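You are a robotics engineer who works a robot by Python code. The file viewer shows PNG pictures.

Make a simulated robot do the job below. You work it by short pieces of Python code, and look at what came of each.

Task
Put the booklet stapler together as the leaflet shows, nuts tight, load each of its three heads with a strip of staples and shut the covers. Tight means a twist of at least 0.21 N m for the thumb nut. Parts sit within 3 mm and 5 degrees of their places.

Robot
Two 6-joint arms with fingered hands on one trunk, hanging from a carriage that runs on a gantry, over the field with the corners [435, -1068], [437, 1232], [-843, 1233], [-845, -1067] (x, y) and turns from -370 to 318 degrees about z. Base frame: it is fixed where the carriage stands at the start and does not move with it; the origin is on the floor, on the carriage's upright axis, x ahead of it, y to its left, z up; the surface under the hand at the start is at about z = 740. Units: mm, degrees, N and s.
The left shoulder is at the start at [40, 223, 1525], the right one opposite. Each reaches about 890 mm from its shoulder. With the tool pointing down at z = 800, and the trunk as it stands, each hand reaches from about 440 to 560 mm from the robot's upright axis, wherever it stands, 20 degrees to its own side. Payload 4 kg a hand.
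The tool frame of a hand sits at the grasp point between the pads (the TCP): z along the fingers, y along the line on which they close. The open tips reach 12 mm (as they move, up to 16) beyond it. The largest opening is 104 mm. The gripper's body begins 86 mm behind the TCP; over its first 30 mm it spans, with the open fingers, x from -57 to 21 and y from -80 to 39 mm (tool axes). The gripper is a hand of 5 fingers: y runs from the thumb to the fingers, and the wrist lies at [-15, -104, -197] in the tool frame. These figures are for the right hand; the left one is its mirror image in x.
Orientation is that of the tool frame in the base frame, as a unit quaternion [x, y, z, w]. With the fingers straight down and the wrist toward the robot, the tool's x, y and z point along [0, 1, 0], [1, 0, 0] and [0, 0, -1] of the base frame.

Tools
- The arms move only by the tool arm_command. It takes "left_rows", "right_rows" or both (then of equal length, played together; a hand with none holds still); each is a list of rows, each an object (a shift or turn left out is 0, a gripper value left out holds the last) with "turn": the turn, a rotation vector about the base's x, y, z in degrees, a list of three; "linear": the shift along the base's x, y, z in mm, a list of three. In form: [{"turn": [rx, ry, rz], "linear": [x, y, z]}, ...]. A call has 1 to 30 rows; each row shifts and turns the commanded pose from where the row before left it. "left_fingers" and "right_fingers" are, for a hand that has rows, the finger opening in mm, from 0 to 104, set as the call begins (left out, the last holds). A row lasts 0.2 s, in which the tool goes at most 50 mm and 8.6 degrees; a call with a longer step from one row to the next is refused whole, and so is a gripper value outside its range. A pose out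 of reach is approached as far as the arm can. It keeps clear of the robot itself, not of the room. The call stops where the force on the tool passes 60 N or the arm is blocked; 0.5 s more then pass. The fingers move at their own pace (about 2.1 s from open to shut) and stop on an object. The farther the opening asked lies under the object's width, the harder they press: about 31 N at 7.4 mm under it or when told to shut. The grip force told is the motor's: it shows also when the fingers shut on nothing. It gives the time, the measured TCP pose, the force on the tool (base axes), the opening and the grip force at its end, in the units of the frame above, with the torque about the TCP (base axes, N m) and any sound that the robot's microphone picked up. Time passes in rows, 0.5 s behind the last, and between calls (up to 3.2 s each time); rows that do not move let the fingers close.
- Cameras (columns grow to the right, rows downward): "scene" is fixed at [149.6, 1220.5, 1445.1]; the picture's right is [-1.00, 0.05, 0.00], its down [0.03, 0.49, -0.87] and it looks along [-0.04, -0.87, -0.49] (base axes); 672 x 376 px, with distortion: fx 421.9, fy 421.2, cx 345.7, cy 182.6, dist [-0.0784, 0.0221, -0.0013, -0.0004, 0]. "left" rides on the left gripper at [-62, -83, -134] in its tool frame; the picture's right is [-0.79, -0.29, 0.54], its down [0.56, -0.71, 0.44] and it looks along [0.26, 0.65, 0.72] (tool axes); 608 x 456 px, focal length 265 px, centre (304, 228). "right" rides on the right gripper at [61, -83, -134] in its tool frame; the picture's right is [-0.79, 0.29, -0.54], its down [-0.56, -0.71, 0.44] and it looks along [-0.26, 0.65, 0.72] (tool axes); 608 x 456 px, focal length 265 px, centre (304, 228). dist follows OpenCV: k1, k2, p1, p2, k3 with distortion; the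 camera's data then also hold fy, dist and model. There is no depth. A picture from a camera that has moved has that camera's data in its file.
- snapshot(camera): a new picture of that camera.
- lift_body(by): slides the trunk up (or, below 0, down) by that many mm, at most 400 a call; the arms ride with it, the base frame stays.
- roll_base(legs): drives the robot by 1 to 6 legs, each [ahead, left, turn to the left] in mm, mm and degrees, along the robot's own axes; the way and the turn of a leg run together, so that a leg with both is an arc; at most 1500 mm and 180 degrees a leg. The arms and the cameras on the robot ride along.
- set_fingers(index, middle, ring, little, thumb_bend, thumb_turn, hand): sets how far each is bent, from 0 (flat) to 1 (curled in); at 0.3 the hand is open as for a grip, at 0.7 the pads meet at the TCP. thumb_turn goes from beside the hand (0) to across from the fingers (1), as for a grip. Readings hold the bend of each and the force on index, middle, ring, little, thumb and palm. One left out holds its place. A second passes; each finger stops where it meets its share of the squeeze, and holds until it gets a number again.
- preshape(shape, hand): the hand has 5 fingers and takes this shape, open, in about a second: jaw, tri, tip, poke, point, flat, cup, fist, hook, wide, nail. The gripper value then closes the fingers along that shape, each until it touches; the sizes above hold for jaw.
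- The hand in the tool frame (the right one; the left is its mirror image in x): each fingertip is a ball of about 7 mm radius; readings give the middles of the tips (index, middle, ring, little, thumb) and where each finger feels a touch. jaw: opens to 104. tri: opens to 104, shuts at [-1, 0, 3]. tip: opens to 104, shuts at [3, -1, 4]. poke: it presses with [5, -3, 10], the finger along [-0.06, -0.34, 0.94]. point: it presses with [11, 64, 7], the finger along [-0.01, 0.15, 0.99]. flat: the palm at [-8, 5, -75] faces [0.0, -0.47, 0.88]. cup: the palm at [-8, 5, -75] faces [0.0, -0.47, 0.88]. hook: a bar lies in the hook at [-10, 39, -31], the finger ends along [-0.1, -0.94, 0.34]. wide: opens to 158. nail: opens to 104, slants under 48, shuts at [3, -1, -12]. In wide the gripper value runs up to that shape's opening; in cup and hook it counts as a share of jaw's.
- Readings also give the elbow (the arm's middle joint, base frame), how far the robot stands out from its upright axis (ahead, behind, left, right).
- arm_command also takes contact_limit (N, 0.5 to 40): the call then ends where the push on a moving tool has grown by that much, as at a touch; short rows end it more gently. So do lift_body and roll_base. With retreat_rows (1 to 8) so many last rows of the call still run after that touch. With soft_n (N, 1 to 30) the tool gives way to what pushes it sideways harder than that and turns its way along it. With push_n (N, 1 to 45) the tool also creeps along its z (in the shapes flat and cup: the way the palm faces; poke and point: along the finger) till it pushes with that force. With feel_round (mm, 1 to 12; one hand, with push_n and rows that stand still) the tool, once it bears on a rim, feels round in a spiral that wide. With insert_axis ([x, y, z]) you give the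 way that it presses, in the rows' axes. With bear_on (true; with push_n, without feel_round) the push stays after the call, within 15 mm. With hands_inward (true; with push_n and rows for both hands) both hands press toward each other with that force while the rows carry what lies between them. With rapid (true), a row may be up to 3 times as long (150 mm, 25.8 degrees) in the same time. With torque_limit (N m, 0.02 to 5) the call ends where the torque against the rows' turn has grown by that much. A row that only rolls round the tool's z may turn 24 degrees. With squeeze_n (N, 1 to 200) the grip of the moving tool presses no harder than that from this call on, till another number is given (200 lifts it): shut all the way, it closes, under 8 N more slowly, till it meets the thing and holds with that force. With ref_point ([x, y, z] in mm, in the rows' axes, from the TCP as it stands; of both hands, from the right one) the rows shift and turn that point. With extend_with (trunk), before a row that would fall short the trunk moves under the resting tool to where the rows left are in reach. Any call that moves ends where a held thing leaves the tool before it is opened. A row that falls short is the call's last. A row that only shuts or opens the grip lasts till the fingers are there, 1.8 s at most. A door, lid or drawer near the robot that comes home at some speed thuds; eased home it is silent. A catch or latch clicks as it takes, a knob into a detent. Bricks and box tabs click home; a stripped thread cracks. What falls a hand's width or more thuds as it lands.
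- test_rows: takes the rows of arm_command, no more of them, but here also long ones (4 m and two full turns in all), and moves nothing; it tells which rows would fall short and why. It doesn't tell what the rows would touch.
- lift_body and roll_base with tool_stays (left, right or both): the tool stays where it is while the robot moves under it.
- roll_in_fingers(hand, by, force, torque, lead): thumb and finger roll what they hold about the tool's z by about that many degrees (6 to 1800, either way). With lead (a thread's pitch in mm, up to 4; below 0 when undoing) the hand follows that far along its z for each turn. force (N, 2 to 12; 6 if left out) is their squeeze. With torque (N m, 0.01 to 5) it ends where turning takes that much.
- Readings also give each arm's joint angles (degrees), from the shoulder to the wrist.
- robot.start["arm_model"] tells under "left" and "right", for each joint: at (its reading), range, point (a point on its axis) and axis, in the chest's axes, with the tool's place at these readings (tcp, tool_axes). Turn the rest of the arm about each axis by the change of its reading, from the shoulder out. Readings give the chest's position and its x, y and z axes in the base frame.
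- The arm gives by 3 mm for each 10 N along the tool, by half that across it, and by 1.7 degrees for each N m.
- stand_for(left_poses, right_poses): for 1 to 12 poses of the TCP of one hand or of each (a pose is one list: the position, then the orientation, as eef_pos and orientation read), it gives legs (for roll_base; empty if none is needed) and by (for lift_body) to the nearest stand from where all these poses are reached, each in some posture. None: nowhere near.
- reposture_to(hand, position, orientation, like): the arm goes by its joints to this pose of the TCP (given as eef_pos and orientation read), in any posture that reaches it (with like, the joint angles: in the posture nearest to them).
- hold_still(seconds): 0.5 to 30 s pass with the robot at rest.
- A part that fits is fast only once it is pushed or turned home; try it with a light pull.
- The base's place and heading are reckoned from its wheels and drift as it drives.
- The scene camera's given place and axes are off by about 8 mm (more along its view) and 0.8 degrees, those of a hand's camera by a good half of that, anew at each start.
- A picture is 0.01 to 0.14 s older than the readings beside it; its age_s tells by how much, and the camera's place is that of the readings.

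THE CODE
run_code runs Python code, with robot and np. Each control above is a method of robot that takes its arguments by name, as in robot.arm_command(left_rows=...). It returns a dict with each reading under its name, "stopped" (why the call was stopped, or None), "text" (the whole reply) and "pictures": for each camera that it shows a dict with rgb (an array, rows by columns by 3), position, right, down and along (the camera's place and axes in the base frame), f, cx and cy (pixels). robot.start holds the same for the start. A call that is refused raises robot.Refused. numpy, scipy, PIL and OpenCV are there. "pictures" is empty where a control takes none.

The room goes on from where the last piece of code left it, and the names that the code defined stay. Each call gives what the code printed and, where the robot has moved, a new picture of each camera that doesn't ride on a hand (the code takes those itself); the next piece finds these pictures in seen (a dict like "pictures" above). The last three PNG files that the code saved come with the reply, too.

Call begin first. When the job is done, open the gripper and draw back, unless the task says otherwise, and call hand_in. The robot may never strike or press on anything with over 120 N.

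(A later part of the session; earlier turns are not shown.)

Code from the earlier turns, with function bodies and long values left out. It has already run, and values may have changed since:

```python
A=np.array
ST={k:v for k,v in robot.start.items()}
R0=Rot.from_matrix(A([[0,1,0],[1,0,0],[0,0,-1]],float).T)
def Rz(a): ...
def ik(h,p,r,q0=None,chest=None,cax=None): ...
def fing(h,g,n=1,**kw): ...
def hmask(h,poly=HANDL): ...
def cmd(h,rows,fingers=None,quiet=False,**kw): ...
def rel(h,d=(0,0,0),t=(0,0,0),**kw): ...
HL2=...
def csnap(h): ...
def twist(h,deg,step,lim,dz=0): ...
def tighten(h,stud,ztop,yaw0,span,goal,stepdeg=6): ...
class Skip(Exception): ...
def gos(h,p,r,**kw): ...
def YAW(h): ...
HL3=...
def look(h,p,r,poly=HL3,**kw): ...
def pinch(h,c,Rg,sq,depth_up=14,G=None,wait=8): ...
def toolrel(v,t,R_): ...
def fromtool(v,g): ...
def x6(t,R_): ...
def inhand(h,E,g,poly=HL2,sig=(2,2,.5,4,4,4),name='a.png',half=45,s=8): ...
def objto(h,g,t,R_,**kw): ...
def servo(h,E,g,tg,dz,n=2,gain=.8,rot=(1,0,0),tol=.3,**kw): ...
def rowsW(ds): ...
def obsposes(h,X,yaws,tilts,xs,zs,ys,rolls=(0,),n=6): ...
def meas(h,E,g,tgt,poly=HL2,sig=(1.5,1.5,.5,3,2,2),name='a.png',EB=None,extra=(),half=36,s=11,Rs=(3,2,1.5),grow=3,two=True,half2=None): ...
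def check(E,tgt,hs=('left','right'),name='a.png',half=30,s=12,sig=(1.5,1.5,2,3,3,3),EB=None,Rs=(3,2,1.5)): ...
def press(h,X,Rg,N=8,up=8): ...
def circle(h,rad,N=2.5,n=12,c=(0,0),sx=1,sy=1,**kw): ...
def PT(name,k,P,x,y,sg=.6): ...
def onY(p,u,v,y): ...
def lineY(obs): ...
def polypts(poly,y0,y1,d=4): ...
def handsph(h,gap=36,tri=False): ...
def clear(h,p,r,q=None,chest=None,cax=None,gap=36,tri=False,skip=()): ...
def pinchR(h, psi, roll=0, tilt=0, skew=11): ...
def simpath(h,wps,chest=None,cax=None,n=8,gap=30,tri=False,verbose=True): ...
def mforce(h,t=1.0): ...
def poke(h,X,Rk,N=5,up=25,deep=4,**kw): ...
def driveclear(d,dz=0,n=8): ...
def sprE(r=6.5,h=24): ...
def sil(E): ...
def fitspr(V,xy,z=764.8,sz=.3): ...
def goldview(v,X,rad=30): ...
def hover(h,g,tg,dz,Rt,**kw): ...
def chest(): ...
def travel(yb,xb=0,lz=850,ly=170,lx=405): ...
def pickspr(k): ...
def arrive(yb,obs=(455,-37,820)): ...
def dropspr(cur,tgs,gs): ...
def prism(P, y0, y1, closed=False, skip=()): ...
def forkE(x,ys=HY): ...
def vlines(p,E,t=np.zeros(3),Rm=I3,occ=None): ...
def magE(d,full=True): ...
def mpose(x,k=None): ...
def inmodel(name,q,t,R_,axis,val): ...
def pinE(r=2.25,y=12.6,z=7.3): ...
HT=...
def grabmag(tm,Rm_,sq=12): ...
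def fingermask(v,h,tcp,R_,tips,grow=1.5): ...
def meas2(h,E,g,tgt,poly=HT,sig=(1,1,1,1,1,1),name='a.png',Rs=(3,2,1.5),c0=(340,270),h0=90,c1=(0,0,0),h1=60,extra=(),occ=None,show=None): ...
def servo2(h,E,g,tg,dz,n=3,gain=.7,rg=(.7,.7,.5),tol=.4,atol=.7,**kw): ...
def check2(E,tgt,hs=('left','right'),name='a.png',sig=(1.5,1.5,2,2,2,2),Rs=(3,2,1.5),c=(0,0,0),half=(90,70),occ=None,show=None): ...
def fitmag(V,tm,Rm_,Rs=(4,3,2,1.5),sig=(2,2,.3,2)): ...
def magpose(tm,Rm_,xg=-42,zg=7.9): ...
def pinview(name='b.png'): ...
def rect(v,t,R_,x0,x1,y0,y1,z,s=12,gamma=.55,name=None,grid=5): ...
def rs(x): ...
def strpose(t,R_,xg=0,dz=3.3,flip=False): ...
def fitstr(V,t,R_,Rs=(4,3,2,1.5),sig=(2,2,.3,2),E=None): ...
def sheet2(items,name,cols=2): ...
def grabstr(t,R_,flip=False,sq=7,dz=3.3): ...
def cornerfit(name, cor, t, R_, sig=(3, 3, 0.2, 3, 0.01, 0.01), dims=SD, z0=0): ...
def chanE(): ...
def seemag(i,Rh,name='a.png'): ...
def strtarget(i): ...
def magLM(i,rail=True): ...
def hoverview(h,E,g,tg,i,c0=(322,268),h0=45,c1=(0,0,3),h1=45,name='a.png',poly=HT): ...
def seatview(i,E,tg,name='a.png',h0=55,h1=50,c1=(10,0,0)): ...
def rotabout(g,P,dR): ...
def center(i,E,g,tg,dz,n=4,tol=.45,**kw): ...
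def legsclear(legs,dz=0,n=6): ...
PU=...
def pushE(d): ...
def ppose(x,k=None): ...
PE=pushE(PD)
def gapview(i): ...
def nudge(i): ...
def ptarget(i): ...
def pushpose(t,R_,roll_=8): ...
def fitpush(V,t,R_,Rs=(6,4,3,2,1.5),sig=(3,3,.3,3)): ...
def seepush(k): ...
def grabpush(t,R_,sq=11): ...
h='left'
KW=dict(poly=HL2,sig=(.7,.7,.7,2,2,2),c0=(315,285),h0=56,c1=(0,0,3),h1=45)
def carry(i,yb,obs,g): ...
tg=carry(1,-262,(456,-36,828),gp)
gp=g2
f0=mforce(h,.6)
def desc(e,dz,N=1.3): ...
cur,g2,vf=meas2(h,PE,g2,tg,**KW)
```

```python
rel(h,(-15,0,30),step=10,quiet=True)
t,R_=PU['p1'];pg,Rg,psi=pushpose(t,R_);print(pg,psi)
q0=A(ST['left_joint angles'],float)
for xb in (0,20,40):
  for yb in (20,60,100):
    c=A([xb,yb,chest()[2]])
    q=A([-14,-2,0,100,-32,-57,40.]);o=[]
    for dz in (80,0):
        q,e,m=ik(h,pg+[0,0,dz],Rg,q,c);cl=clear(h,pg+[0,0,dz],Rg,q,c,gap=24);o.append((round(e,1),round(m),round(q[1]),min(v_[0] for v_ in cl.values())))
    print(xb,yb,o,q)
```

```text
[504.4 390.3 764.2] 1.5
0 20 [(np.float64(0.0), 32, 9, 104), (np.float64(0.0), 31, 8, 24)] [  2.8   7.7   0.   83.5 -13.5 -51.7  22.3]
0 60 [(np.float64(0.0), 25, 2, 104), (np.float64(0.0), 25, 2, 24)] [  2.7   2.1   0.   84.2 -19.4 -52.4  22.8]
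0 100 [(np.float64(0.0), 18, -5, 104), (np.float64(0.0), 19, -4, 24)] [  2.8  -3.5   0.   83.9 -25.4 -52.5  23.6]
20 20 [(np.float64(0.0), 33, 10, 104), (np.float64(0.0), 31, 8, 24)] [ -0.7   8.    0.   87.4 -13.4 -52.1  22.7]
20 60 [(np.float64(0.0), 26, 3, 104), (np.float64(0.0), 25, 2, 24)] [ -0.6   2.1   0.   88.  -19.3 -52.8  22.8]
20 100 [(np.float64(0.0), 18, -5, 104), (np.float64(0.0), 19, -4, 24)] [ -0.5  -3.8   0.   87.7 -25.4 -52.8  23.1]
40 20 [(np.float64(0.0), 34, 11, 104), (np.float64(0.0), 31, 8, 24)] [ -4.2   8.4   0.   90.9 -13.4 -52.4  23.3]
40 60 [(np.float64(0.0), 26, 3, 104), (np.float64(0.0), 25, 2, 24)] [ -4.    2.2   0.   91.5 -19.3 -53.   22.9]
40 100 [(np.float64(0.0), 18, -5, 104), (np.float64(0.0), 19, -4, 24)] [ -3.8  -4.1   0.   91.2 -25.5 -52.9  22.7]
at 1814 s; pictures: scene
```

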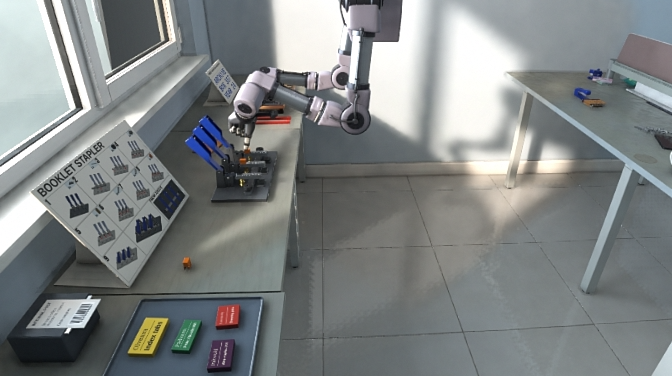

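```python
travel(40,0,865)
t_,R_=seepush('p1');print(t_,R_.as_euler('ZYX',degrees=True))
```

```text
{'left': {'covers': 77, 'forks': 75, 'leaf': 209, 'wall': 362, 'nuts': 71, 'plate': 86, 'table': 126}, 'right': {'covers': 74, 'forks': 72, 'leaf': 217, 'wall': 360, 'nuts': 71, 'plate': 87, 'table': 121}}
base [6.9, 35.3, -1.1] [6.0, 37.1, 1325.7] None L [410.  205.5 866.5] R [415.4 -19.9 872. ]
[504.4 390.3 844.2] [  1.9   6.6   0.   99.6 -12.6 -66.6  18.4] e 0 margin 23 q2 6 q6 65 jump 12 clear 104.0
[504.4 390.3 786.2] [  1.4   5.7   0.   89.3 -14.9 -56.   21.4] e 0 margin 29 q2 6 q6 56 jump 1 clear 46.0
[504.4 390.3 764.2] [  1.7   5.4   0.   84.7 -16.  -51.9  22.8] e 0 margin 28 q2 5 q6 52 jump 1 clear 24.0
fit [503.32, 389.42, 740.69, -88.38] sd [0.2, 0.29, 0.3, 1.39] n 47 / 47 med 0.38
fit [503.36, 389.33, 740.56, -88.27] sd [0.23, 0.34, 0.48, 1.11] n 84 / 86 med 0.42
[503.4 389.3 740.6] [-88.3   0.    0. ]
at 1825 s; pictures: scene, a.png
```

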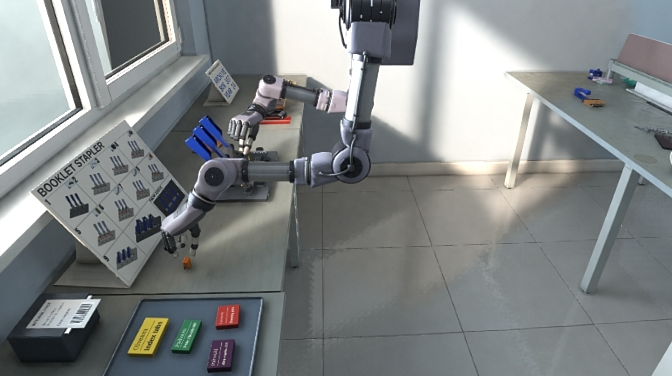

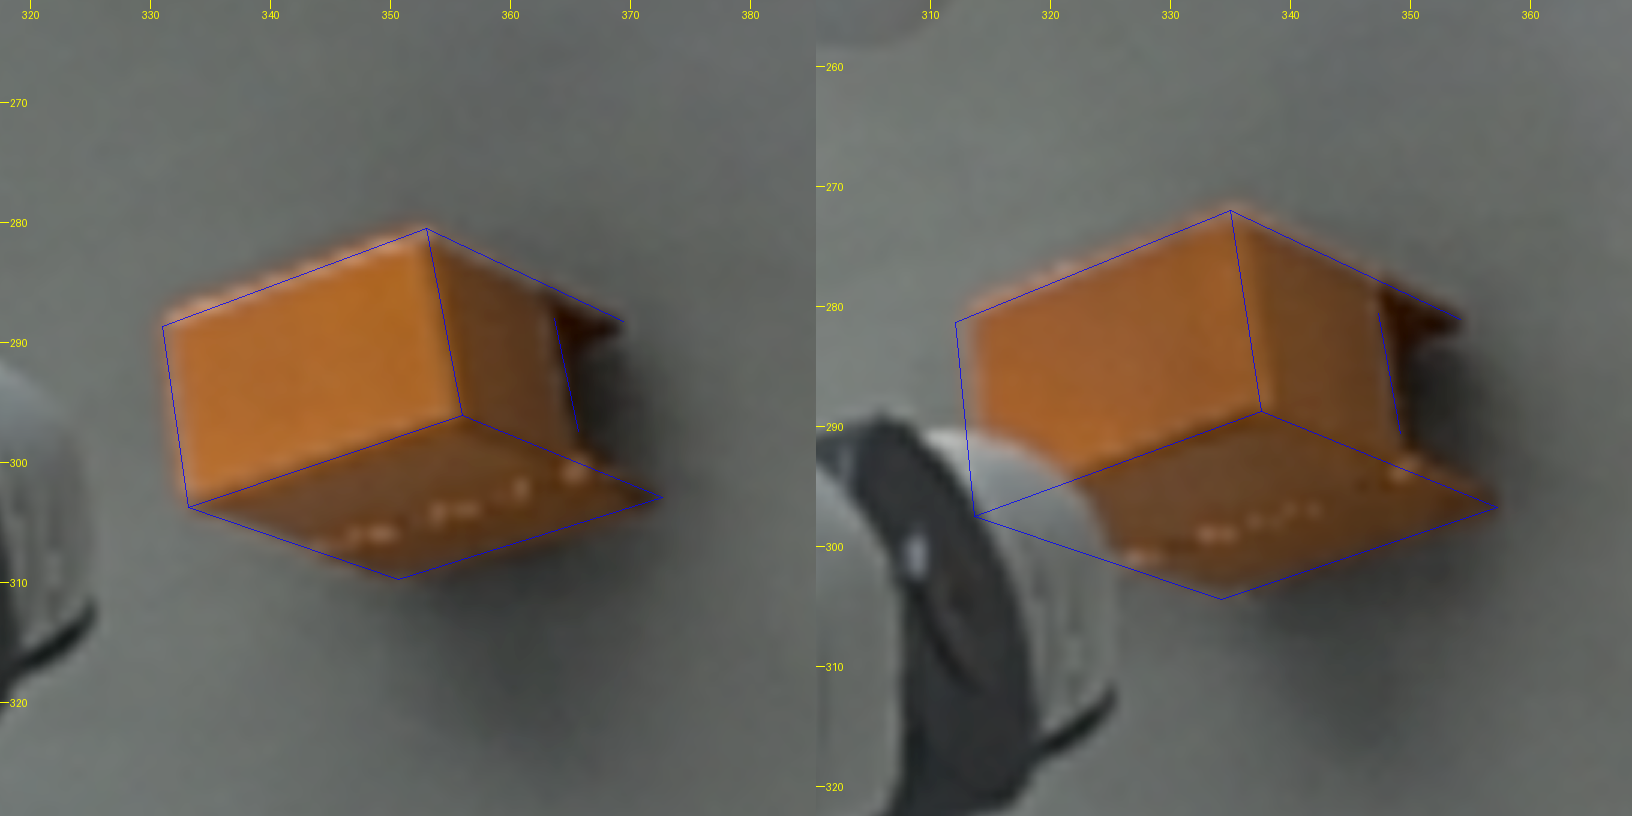

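```python
v=csnap(h);v['mask']=hmask(h,HL3)
t2,R2=fitpush([v],A([t_[0],t_[1],740.6]),R_,Rs=(3,2,1.5),sig=(2,2,.2,1.5))
gp,v2=grabpush((t2+t_)/2,R_)
```

```text
fit [503.31, 388.84, 740.58, -88.34] sd [0.21, 0.35, 0.2, 1.15] n 38 / 40 med 0.49
l p=[503.7 391.4 764.2] ZYX=[16.7 -1.9  7.7] F=[ 0.3 -0.1  0.3] T=[-0.03, -0.02, 0.0] gap=7.6 gf=10.4 ff=[10.9, 0.0, 0.0, 0.0, 11.0, 0.1]
[[-5.9, 8.6, 3.7], [9.9, -3.2, -58.3], [26.1, -3.8, -65.1], [43.5, -7.0, -69.7], [0.7, -11.7, 2.4]] [[-4.7, 5.3, 4.2], None, None, None, [-0.5, -7.5, 4.0]]
fit [503.47, 389.46, 740.61, 87.46, -0.22, 1.47] sd [0.35, 0.57, 0.29, 1.6, 1.31, 1.03] n 42 / 47 med 0.24
fit [504.16, 388.82, 762.59, 88.65, -0.05, 0.81] sd [0.33, 0.54, 0.29, 1.55, 1.15, 0.97] n 42 / 48 med 0.28
[-5.  -1.6 23.5] [-5.4 -1.3 23.4] [-72.   -2.6   7.4]
at 1833 s; pictures: scene, a.png
```

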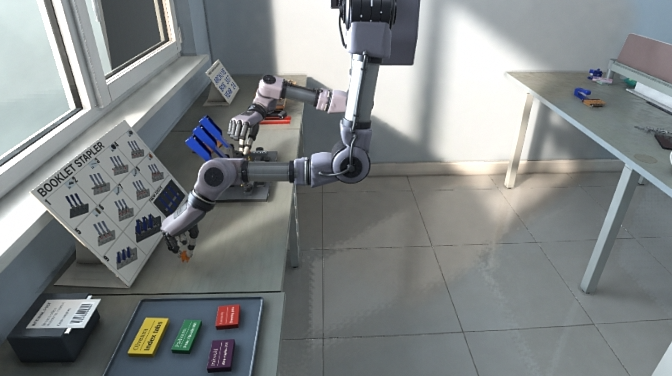

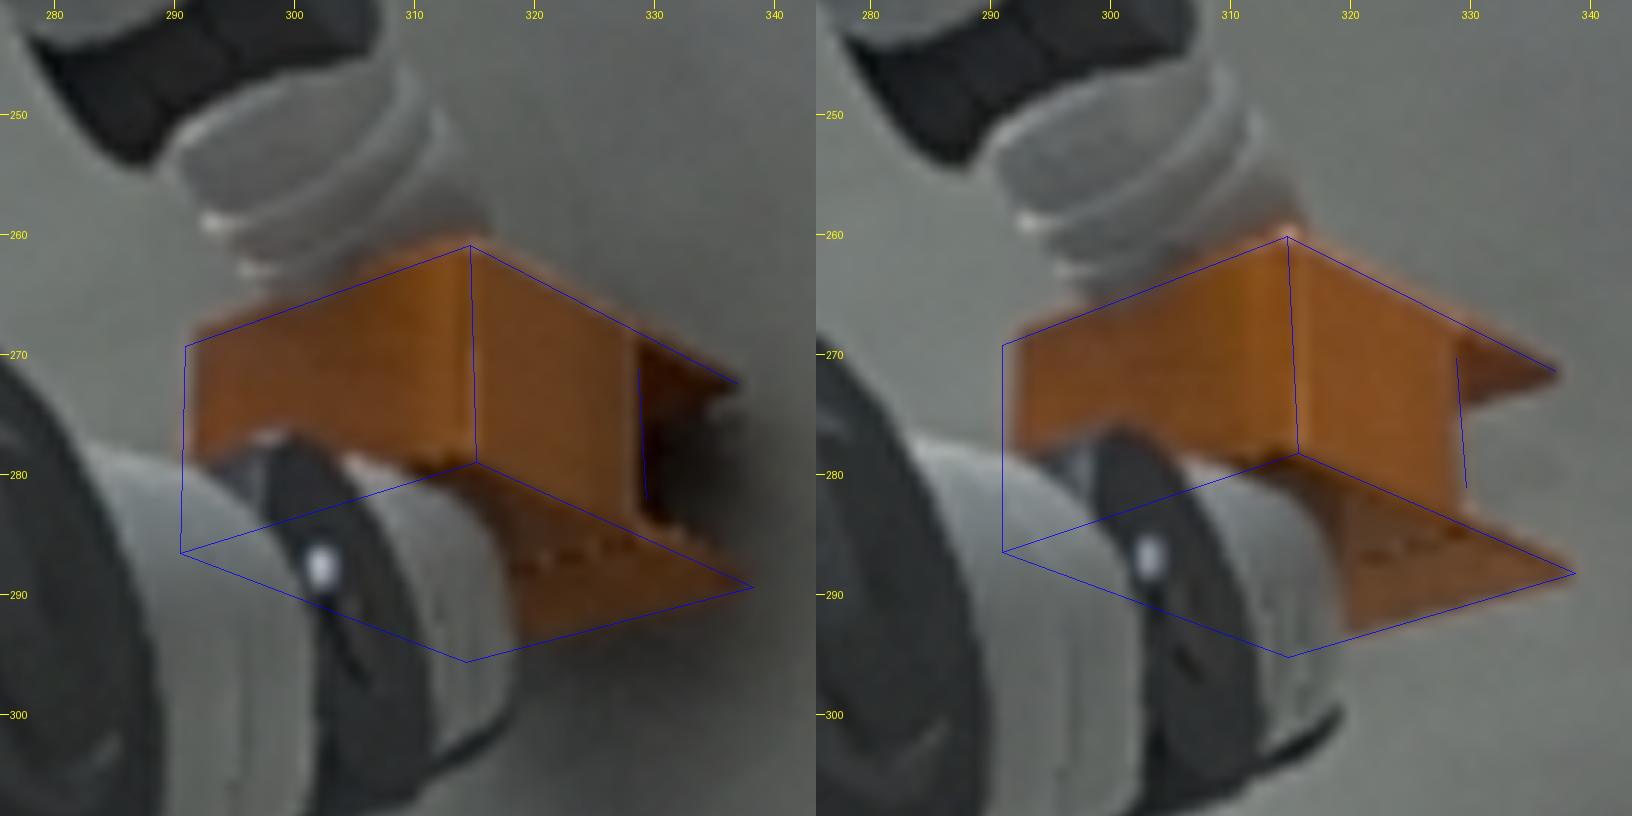

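```python
i=0;tg=carry(0,-200,(448,-36,836),gp)
cur,g2,vf=meas2(h,PE,gp,tg,poly=HL2,sig=(1,1,1,2,2,2),c0=(315,285),h0=56,c1=(0,0,3),h1=45)
```

```text
[411.4 236.9 865. ] [ -4.7  10.1   0.  120.   43.4 -89.6 -60.3] e 0 margin 24 q2 8 q6 69 jump 10 clear 124.0
{'left': {'covers': 71, 'forks': 71, 'leaf': 202, 'wall': 353, 'nuts': 70, 'plate': 86, 'table': 125}, 'right': {'covers': 69, 'forks': 70, 'leaf': 213, 'wall': 353, 'nuts': 72, 'plate': 88, 'table': 122}}
base [-4.3, -196.9, -1.3] [-6.5, -198.0, 1324.9] None L [400.  -28.7 864.6] R [ 404.  -251.7  874.7]
fit [-0.1, 0.17, -0.03, -0.0] sd [0.06, 0.07, 0.03, 0.01] n 955 / 1021 med 0.51
TW [-0.5  1.   0.6] -0.19
[ 448.  -235.5  836. ] [  1.8  -4.7   0.   96.   63.8 -73.6 -75.8] e 0 margin 18 q2 -5 q6 74 jump 2 clear 41.0
[426.   -2.9 854.2] [ -0.4   7.9   0.  113.9  41.6 -89.  -62.3] e 0 margin 23 q2 3 q6 89 jump 1 clear 48.0
[436.   -2.9 828.2] [  0.7   7.    0.  108.   41.  -85.7 -65.8] e 0 margin 26 q2 7 q6 86 jump 1 clear 24.0
[436.   -2.9 806.2] [  0.5   6.6   0.  104.3  40.8 -82.9 -68.5] e 0 margin 30 q2 7 q6 83 jump 0 clear 10.0
  tool [-5.9 -1.8 22.9] [ 0.8 -1.   0.2]  err [-1.24, 0.15, 22.9] [-0.3  1.2  0.8] n 62 med 0.31 fix [ 0.5  0.  -0.6] [ 0.5 -0.4  0.1]
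at 1846 s; pictures: scene, a.png
```

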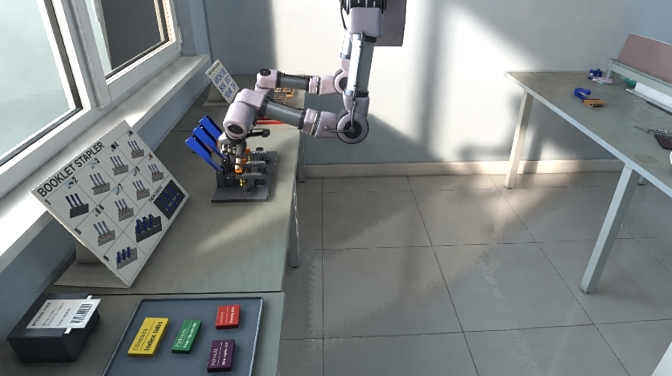

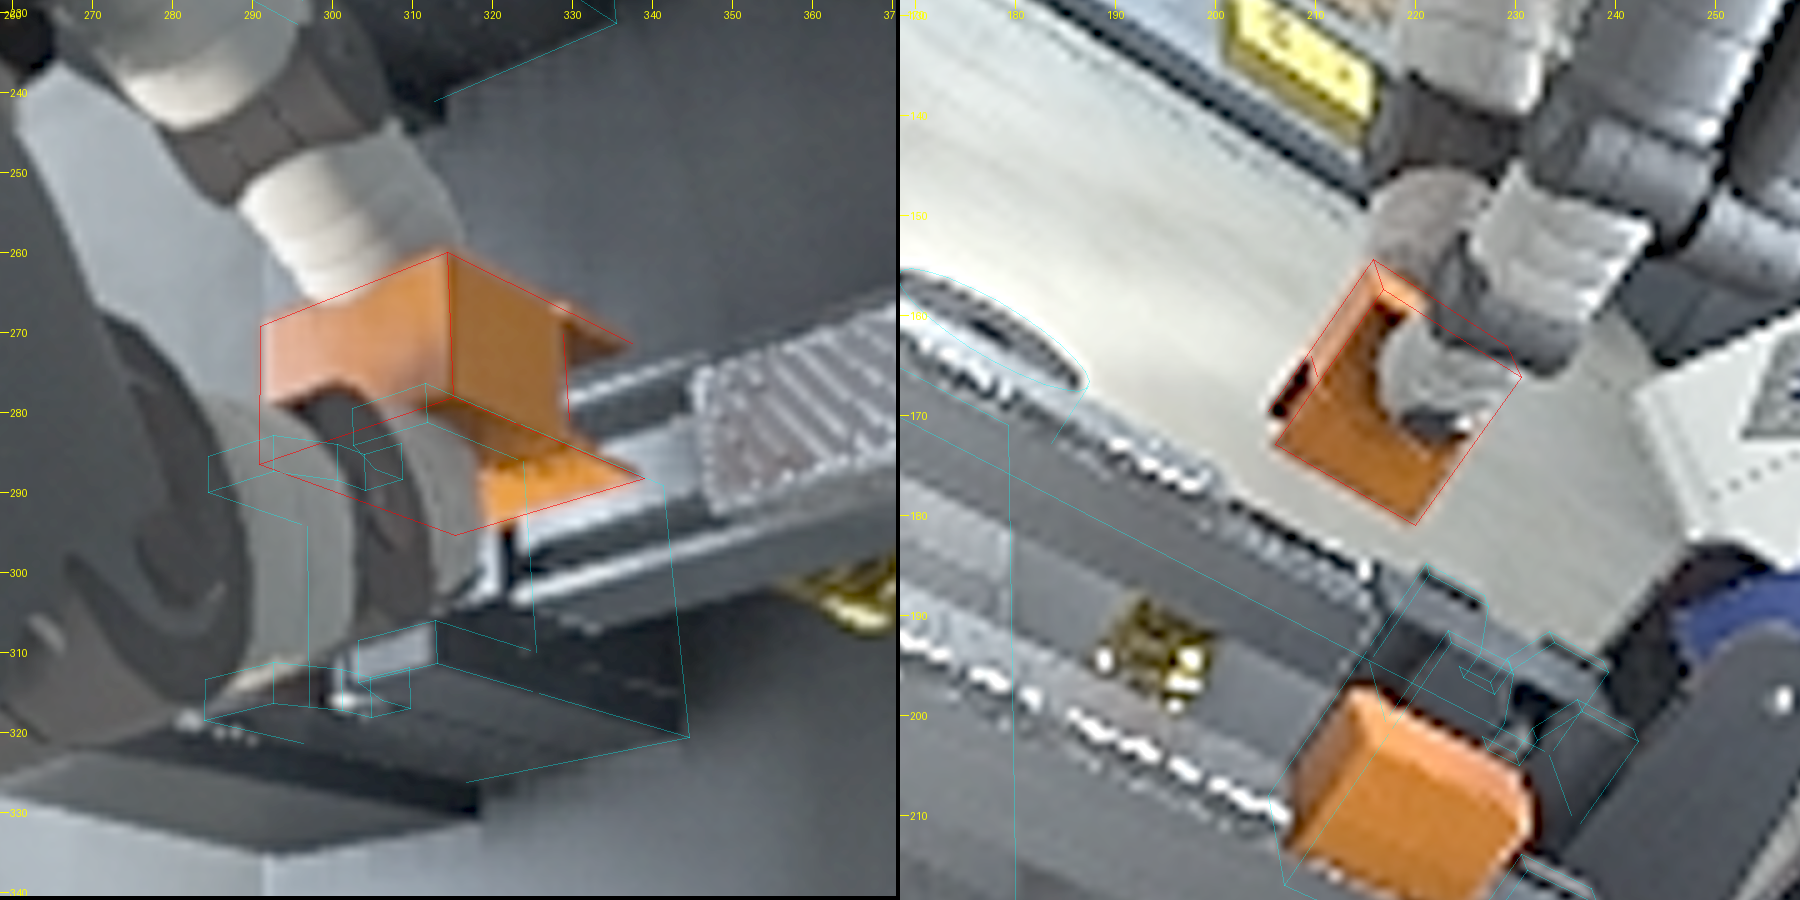

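```python
gp=g2
cur,g2,vf=servo2(h,PE,gp,tg,15.5,n=5,gain=.55,tol=.3,atol=1.0,poly=HL2,sig=(.7,.7,.7,1.5,1.5,1.5),c0=(315,285),h0=56,c1=(0,0,3),h1=45)
```

```text
tool [-6.2 -1.8 22.9] [ 0.1 -0.8 -0.2]  err [-1.67, -0.04, 22.75] [-0.1  2.   0.6] n 60 med 0.25 fix [ 0.5 -0.  -0.5] [ 0.4 -0.4  0.2]
  tool [-6.2 -1.7 22.8] [-0.  -0.6 -0.3]  err [-0.69, -0.08, 18.11] [0.  0.7 0.3] n 61 med 0.33 fix [ 0.5 -0.3 -0.1] [ 0.4 -0.4  0.1]
  tool [-5.9 -2.3 22.8] [ 1.1 -0.1 -0.2]  err [0.73, 0.48, 15.76] [ 0.  -0.   1.4] n 60 med 0.3 fix [ 0.7 -0.1 -0.5] [ 0.4 -0.4  0.2]
  tool [-6.5 -1.8 23. ] [ 0.5 -0.3 -0.4]  err [-0.76, -0.86, 15.48] [ 0.2  0.  -0.2] n 62 med 0.44 fix [ 0.8 -0.1 -0.5] [ 0.5 -0.5  0.2]
  tool [-6.4 -2.1 23.1] [ 1.  -0.2 -0.5]  err [-0.69, 0.41, 15.36] [0.4 0.  0.3] n 60 med 0.3 fix [ 0.4  0.2 -0.2] [ 0.4 -0.5  0.2]
  tool [-6.5 -2.2 23. ] [ 1.  -0.3 -0.5]  err [0.12, 0.36, 14.48] [-0.2  0.2  0.3] n 61 med 0.27 fix [ 1.4 -0.3 -1.3] [ 0.4 -0.4  0.1]
at 1852 s; pictures: scene, a.png
```

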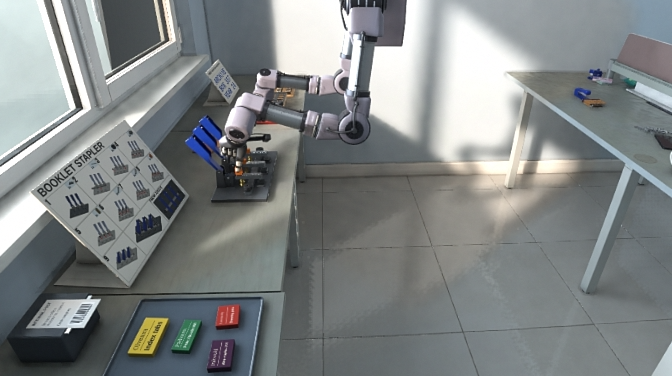

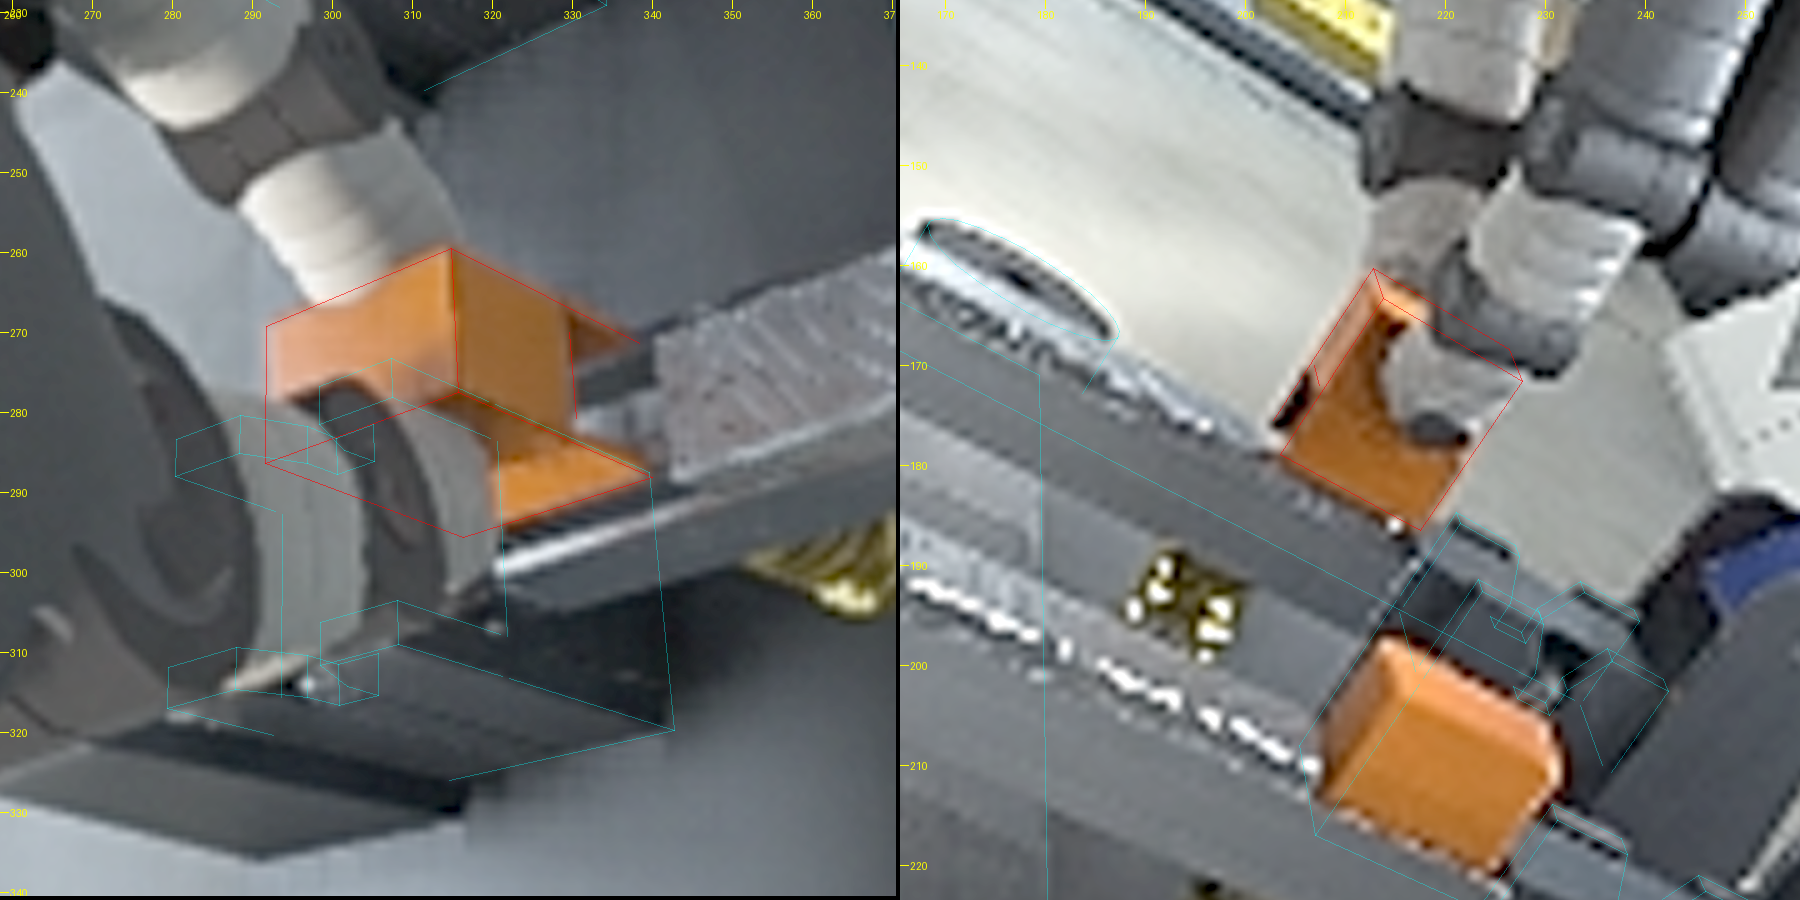

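```python
gp=g2;f0=mforce(h,.6)
r=desc((0,.1),8.5)
cur,g2,vf=meas2(h,PE,gp,tg,**KW)
```

```text
False [-0.2  0.8 -0.3]
  tool [-6.5 -2.1 22.8] [-0.2 -1.1 -0.1]  err [0.1, -0.09, 7.31] [-0.2  1.2 -0.2] n 55 med 0.23 fix [ 1.3 -0.3 -0.9] [ 0.4 -0.4  0.2]
at 1857 s; pictures: scene, a.png
```

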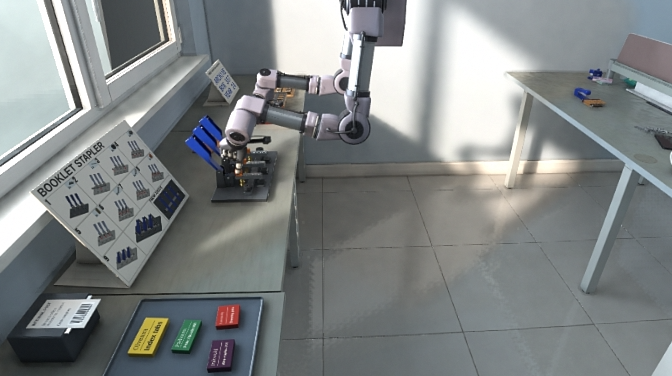

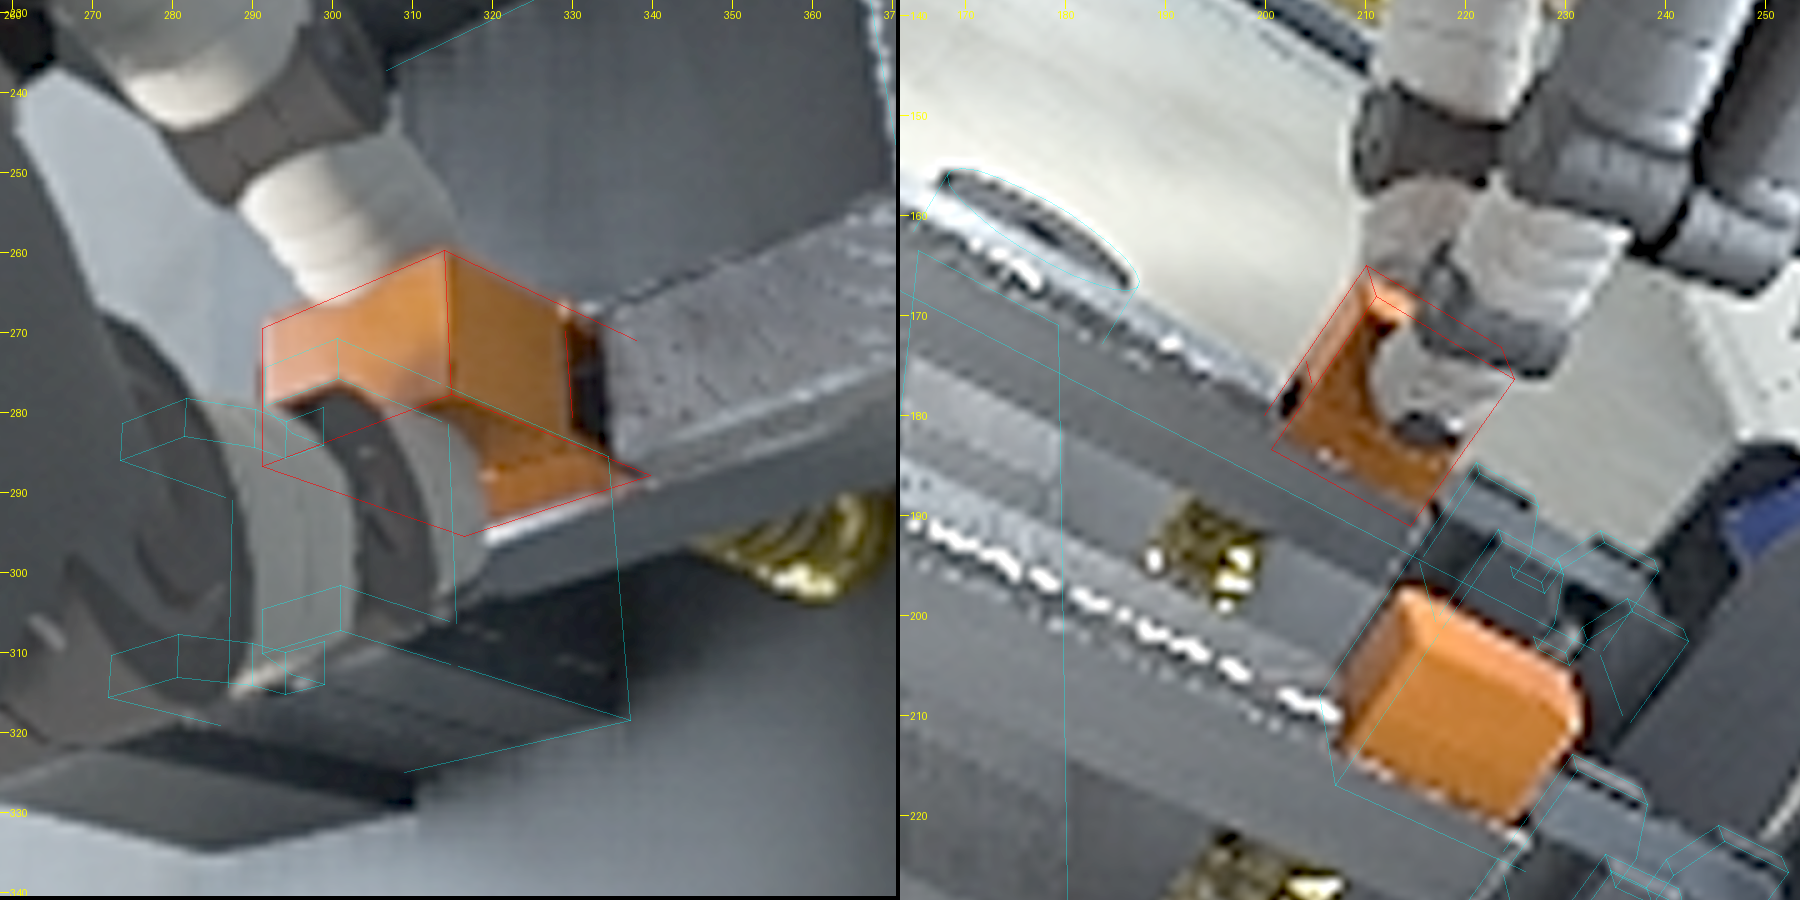

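```python
r=desc((0,-.3),8.2,2.2)
cur,g2,vf=meas2(h,PE,g2,tg,**KW)
```

```text
True [-0.6  0.6  0.6]
  tool [-6.6 -2.1 22.6] [ 0.1  0.3 -0.2]  err [0.07, 0.81, 1.06] [ 0.1  1.  -0.2] n 50 med 0.34 fix [ 0.9 -0.3 -0.6] [ 0.4 -0.4  0.1]
at 1862 s; pictures: scene, a.png
```

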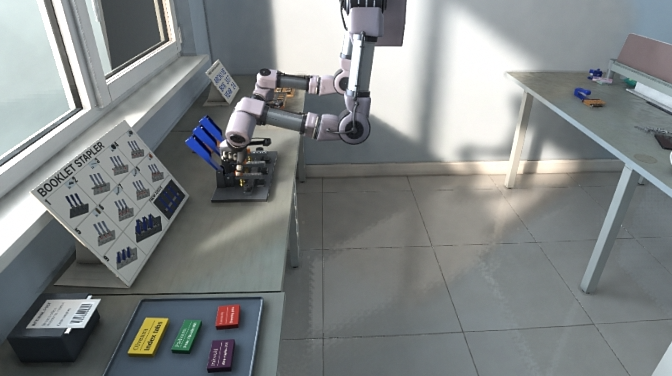

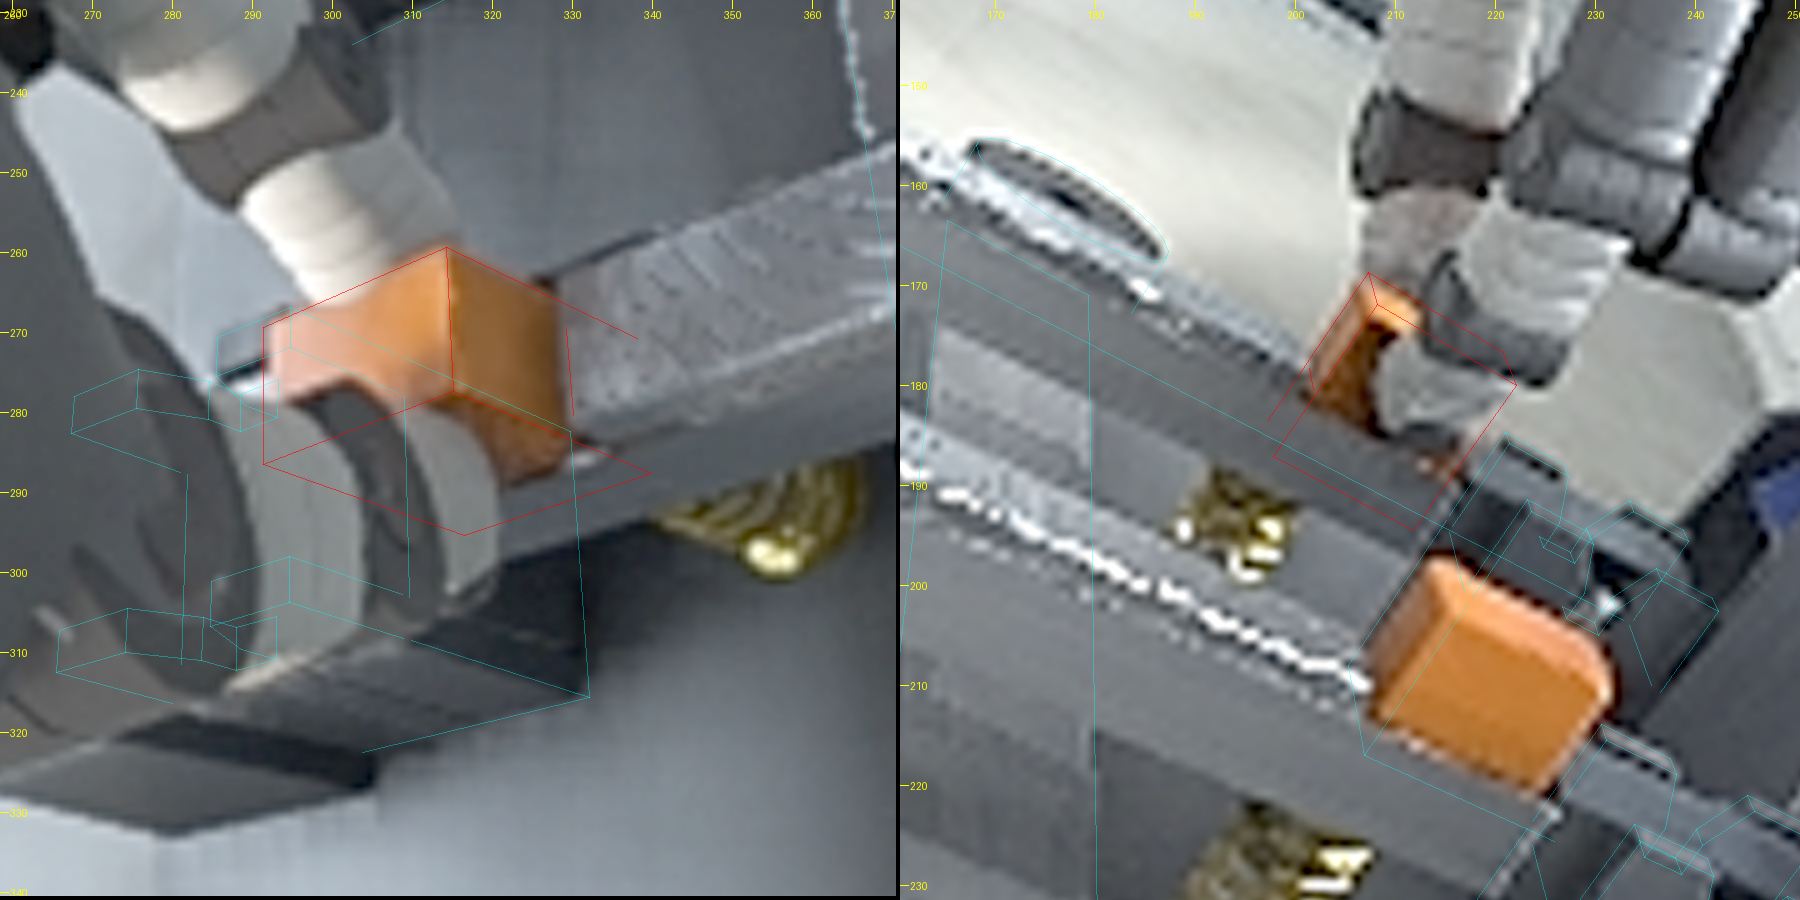

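```python
fing(h,24,5,quiet=True);print(mforce(h,.5)-f0)
rel(h,(0,0,25),step=5,quiet=True)
t_,R_=check2(PE,tg,c=(0,0,15),half=(50,45))
```

```text
[-0.8  0.8  0. ]
check err [0.9, -1.13, -0.13] [ 0.5  0.4 -2.5] n 71 med 0.27
at 1866 s; pictures: scene, a.png
```

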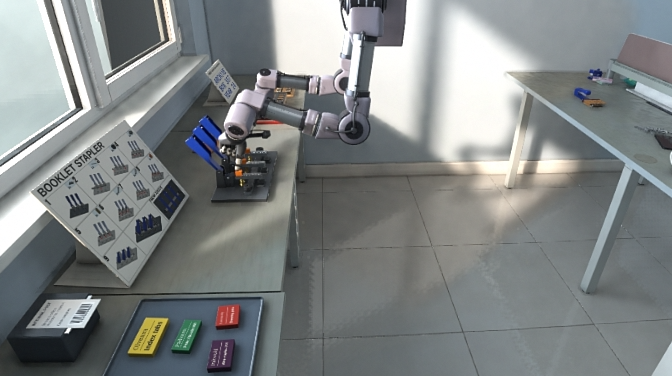

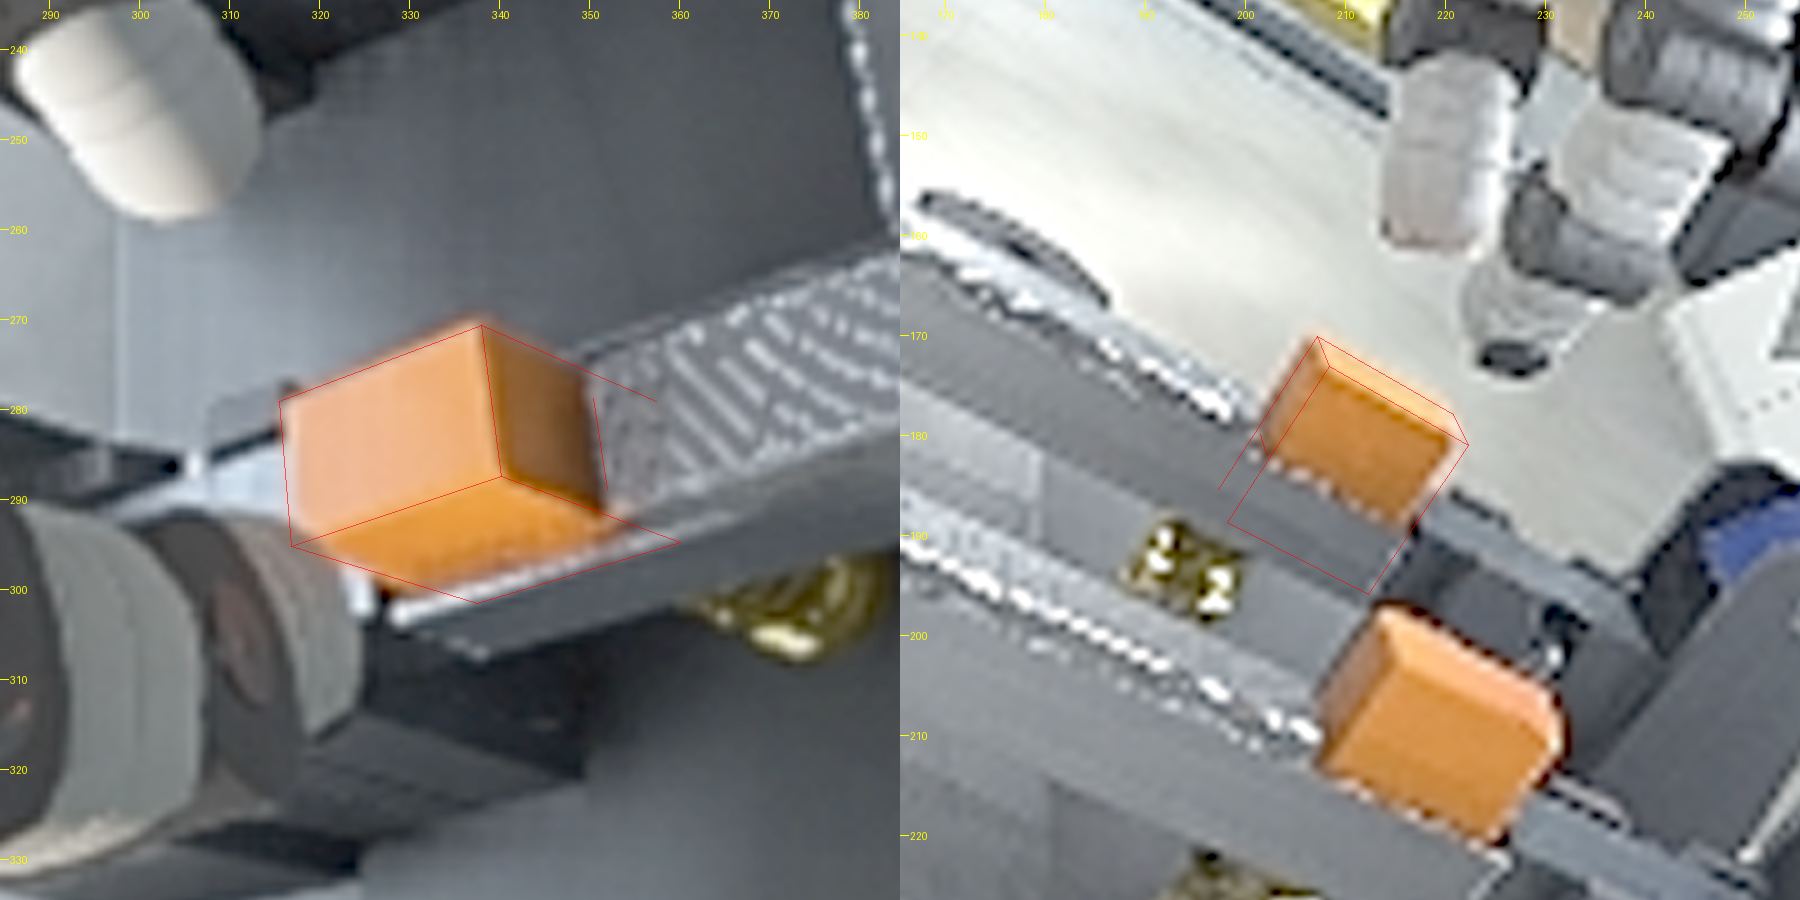

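```python
rel(h,(-25,0,25),step=10,quiet=True)
w=simpath(h,[(A([400,70,860]),Rz(-85)*R0)],gap=24)
v=look(h,(400,70,860),Rz(-85)*R0,poly=HT,step=20)
o=csnap('right')
from PIL import Image
im=Image.new('RGB',(1824,684))
for k,w_ in enumerate((v,o)):
    a=(255*(w_['rgb']/255.)**.7).astype(np.uint8);im.paste(Image.fromarray(a).resize((912,684),Image.LANCZOS),(912*k,0))
im.save('a.png')
import os;print(sorted(os.listdir('.')))
```

```text
[400.  70. 860.] [  2.8  24.1   0.  108.7  61.8 -97.5 -66.8] e 0 margin 17 q2 12 q6 88 jump 3 clear 63.0
['.link', '.mark', '.new', '.shown', 'a.png', 'b.png', 'c.png', 'd.png', 'l.png', 'lf.png', 'lf2.png', 'lf3.png', 'nail.png', 'now.json', 'pics', 'printed.txt', 'r.png', 'r2.png', 's.png', 'sh.png', 'tip.png', 'tri.png']
at 1869 s; pictures: scene, a.png
```

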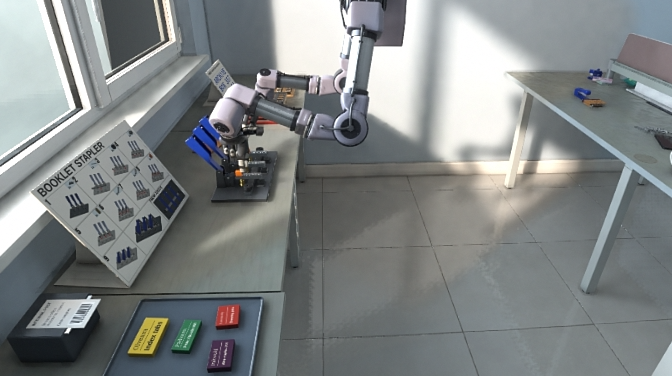

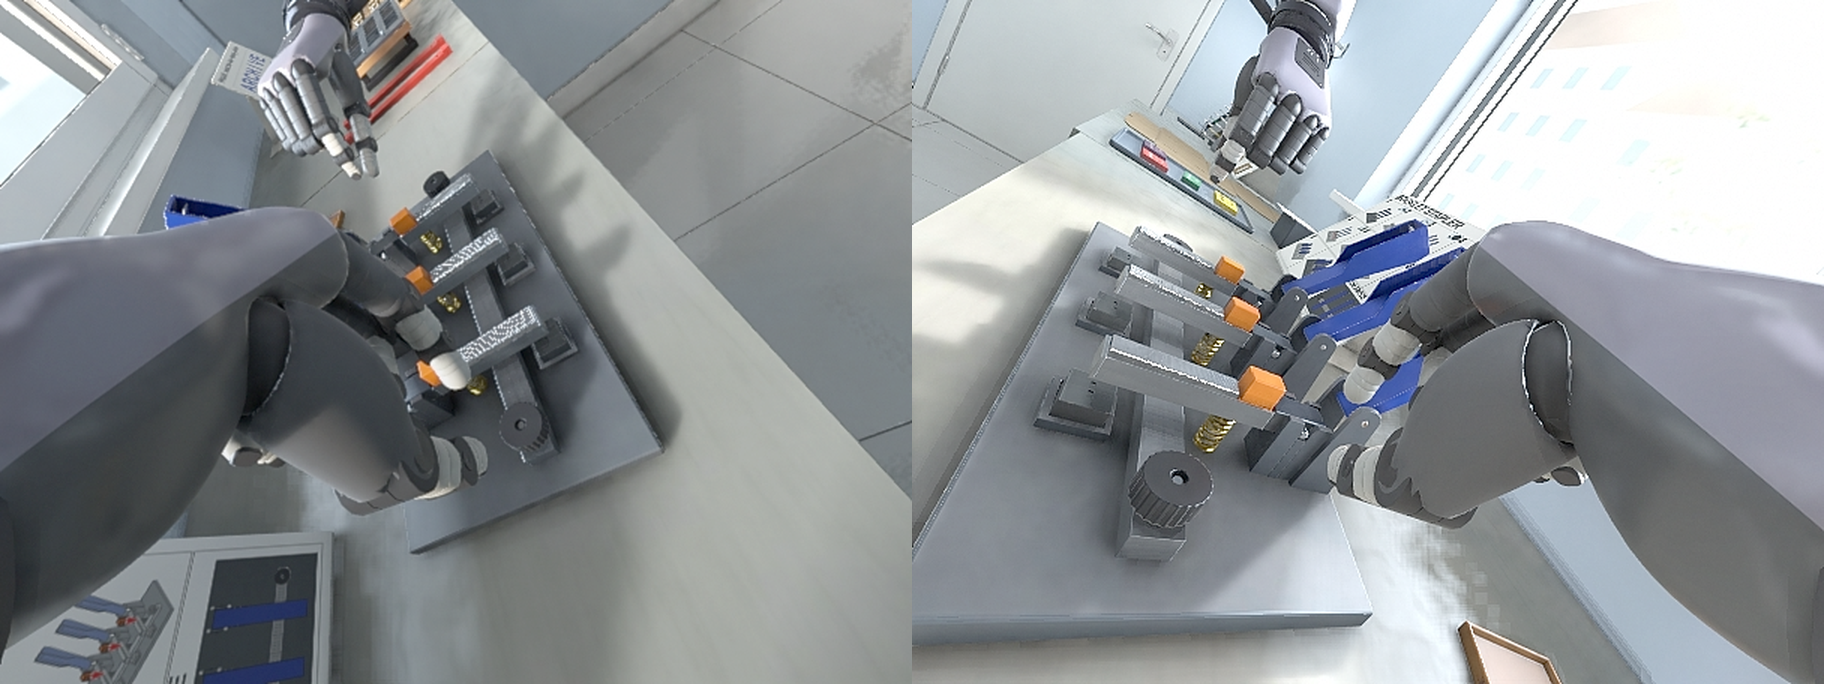

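View lf3.png

```text
The path lf3.png is not an absolute path, it should start with `/`. Maybe you meant /lf3.png?
```

```python
print(os.getcwd())
for f in ('lf.png','lf2.png','lf3.png'):
    im=Image.open(f);print(f,im.size)
Image.open('lf.png').save('a.png');Image.open('lf2.png').save('b.png');Image.open('lf3.png').save('c.png')
```

```text
/workdir/runs/start0
lf.png (990, 480)
lf2.png (1200, 1100)
lf3.png (840, 1400)
at 1869 s; pictures: a.png, b.png, c.png
```

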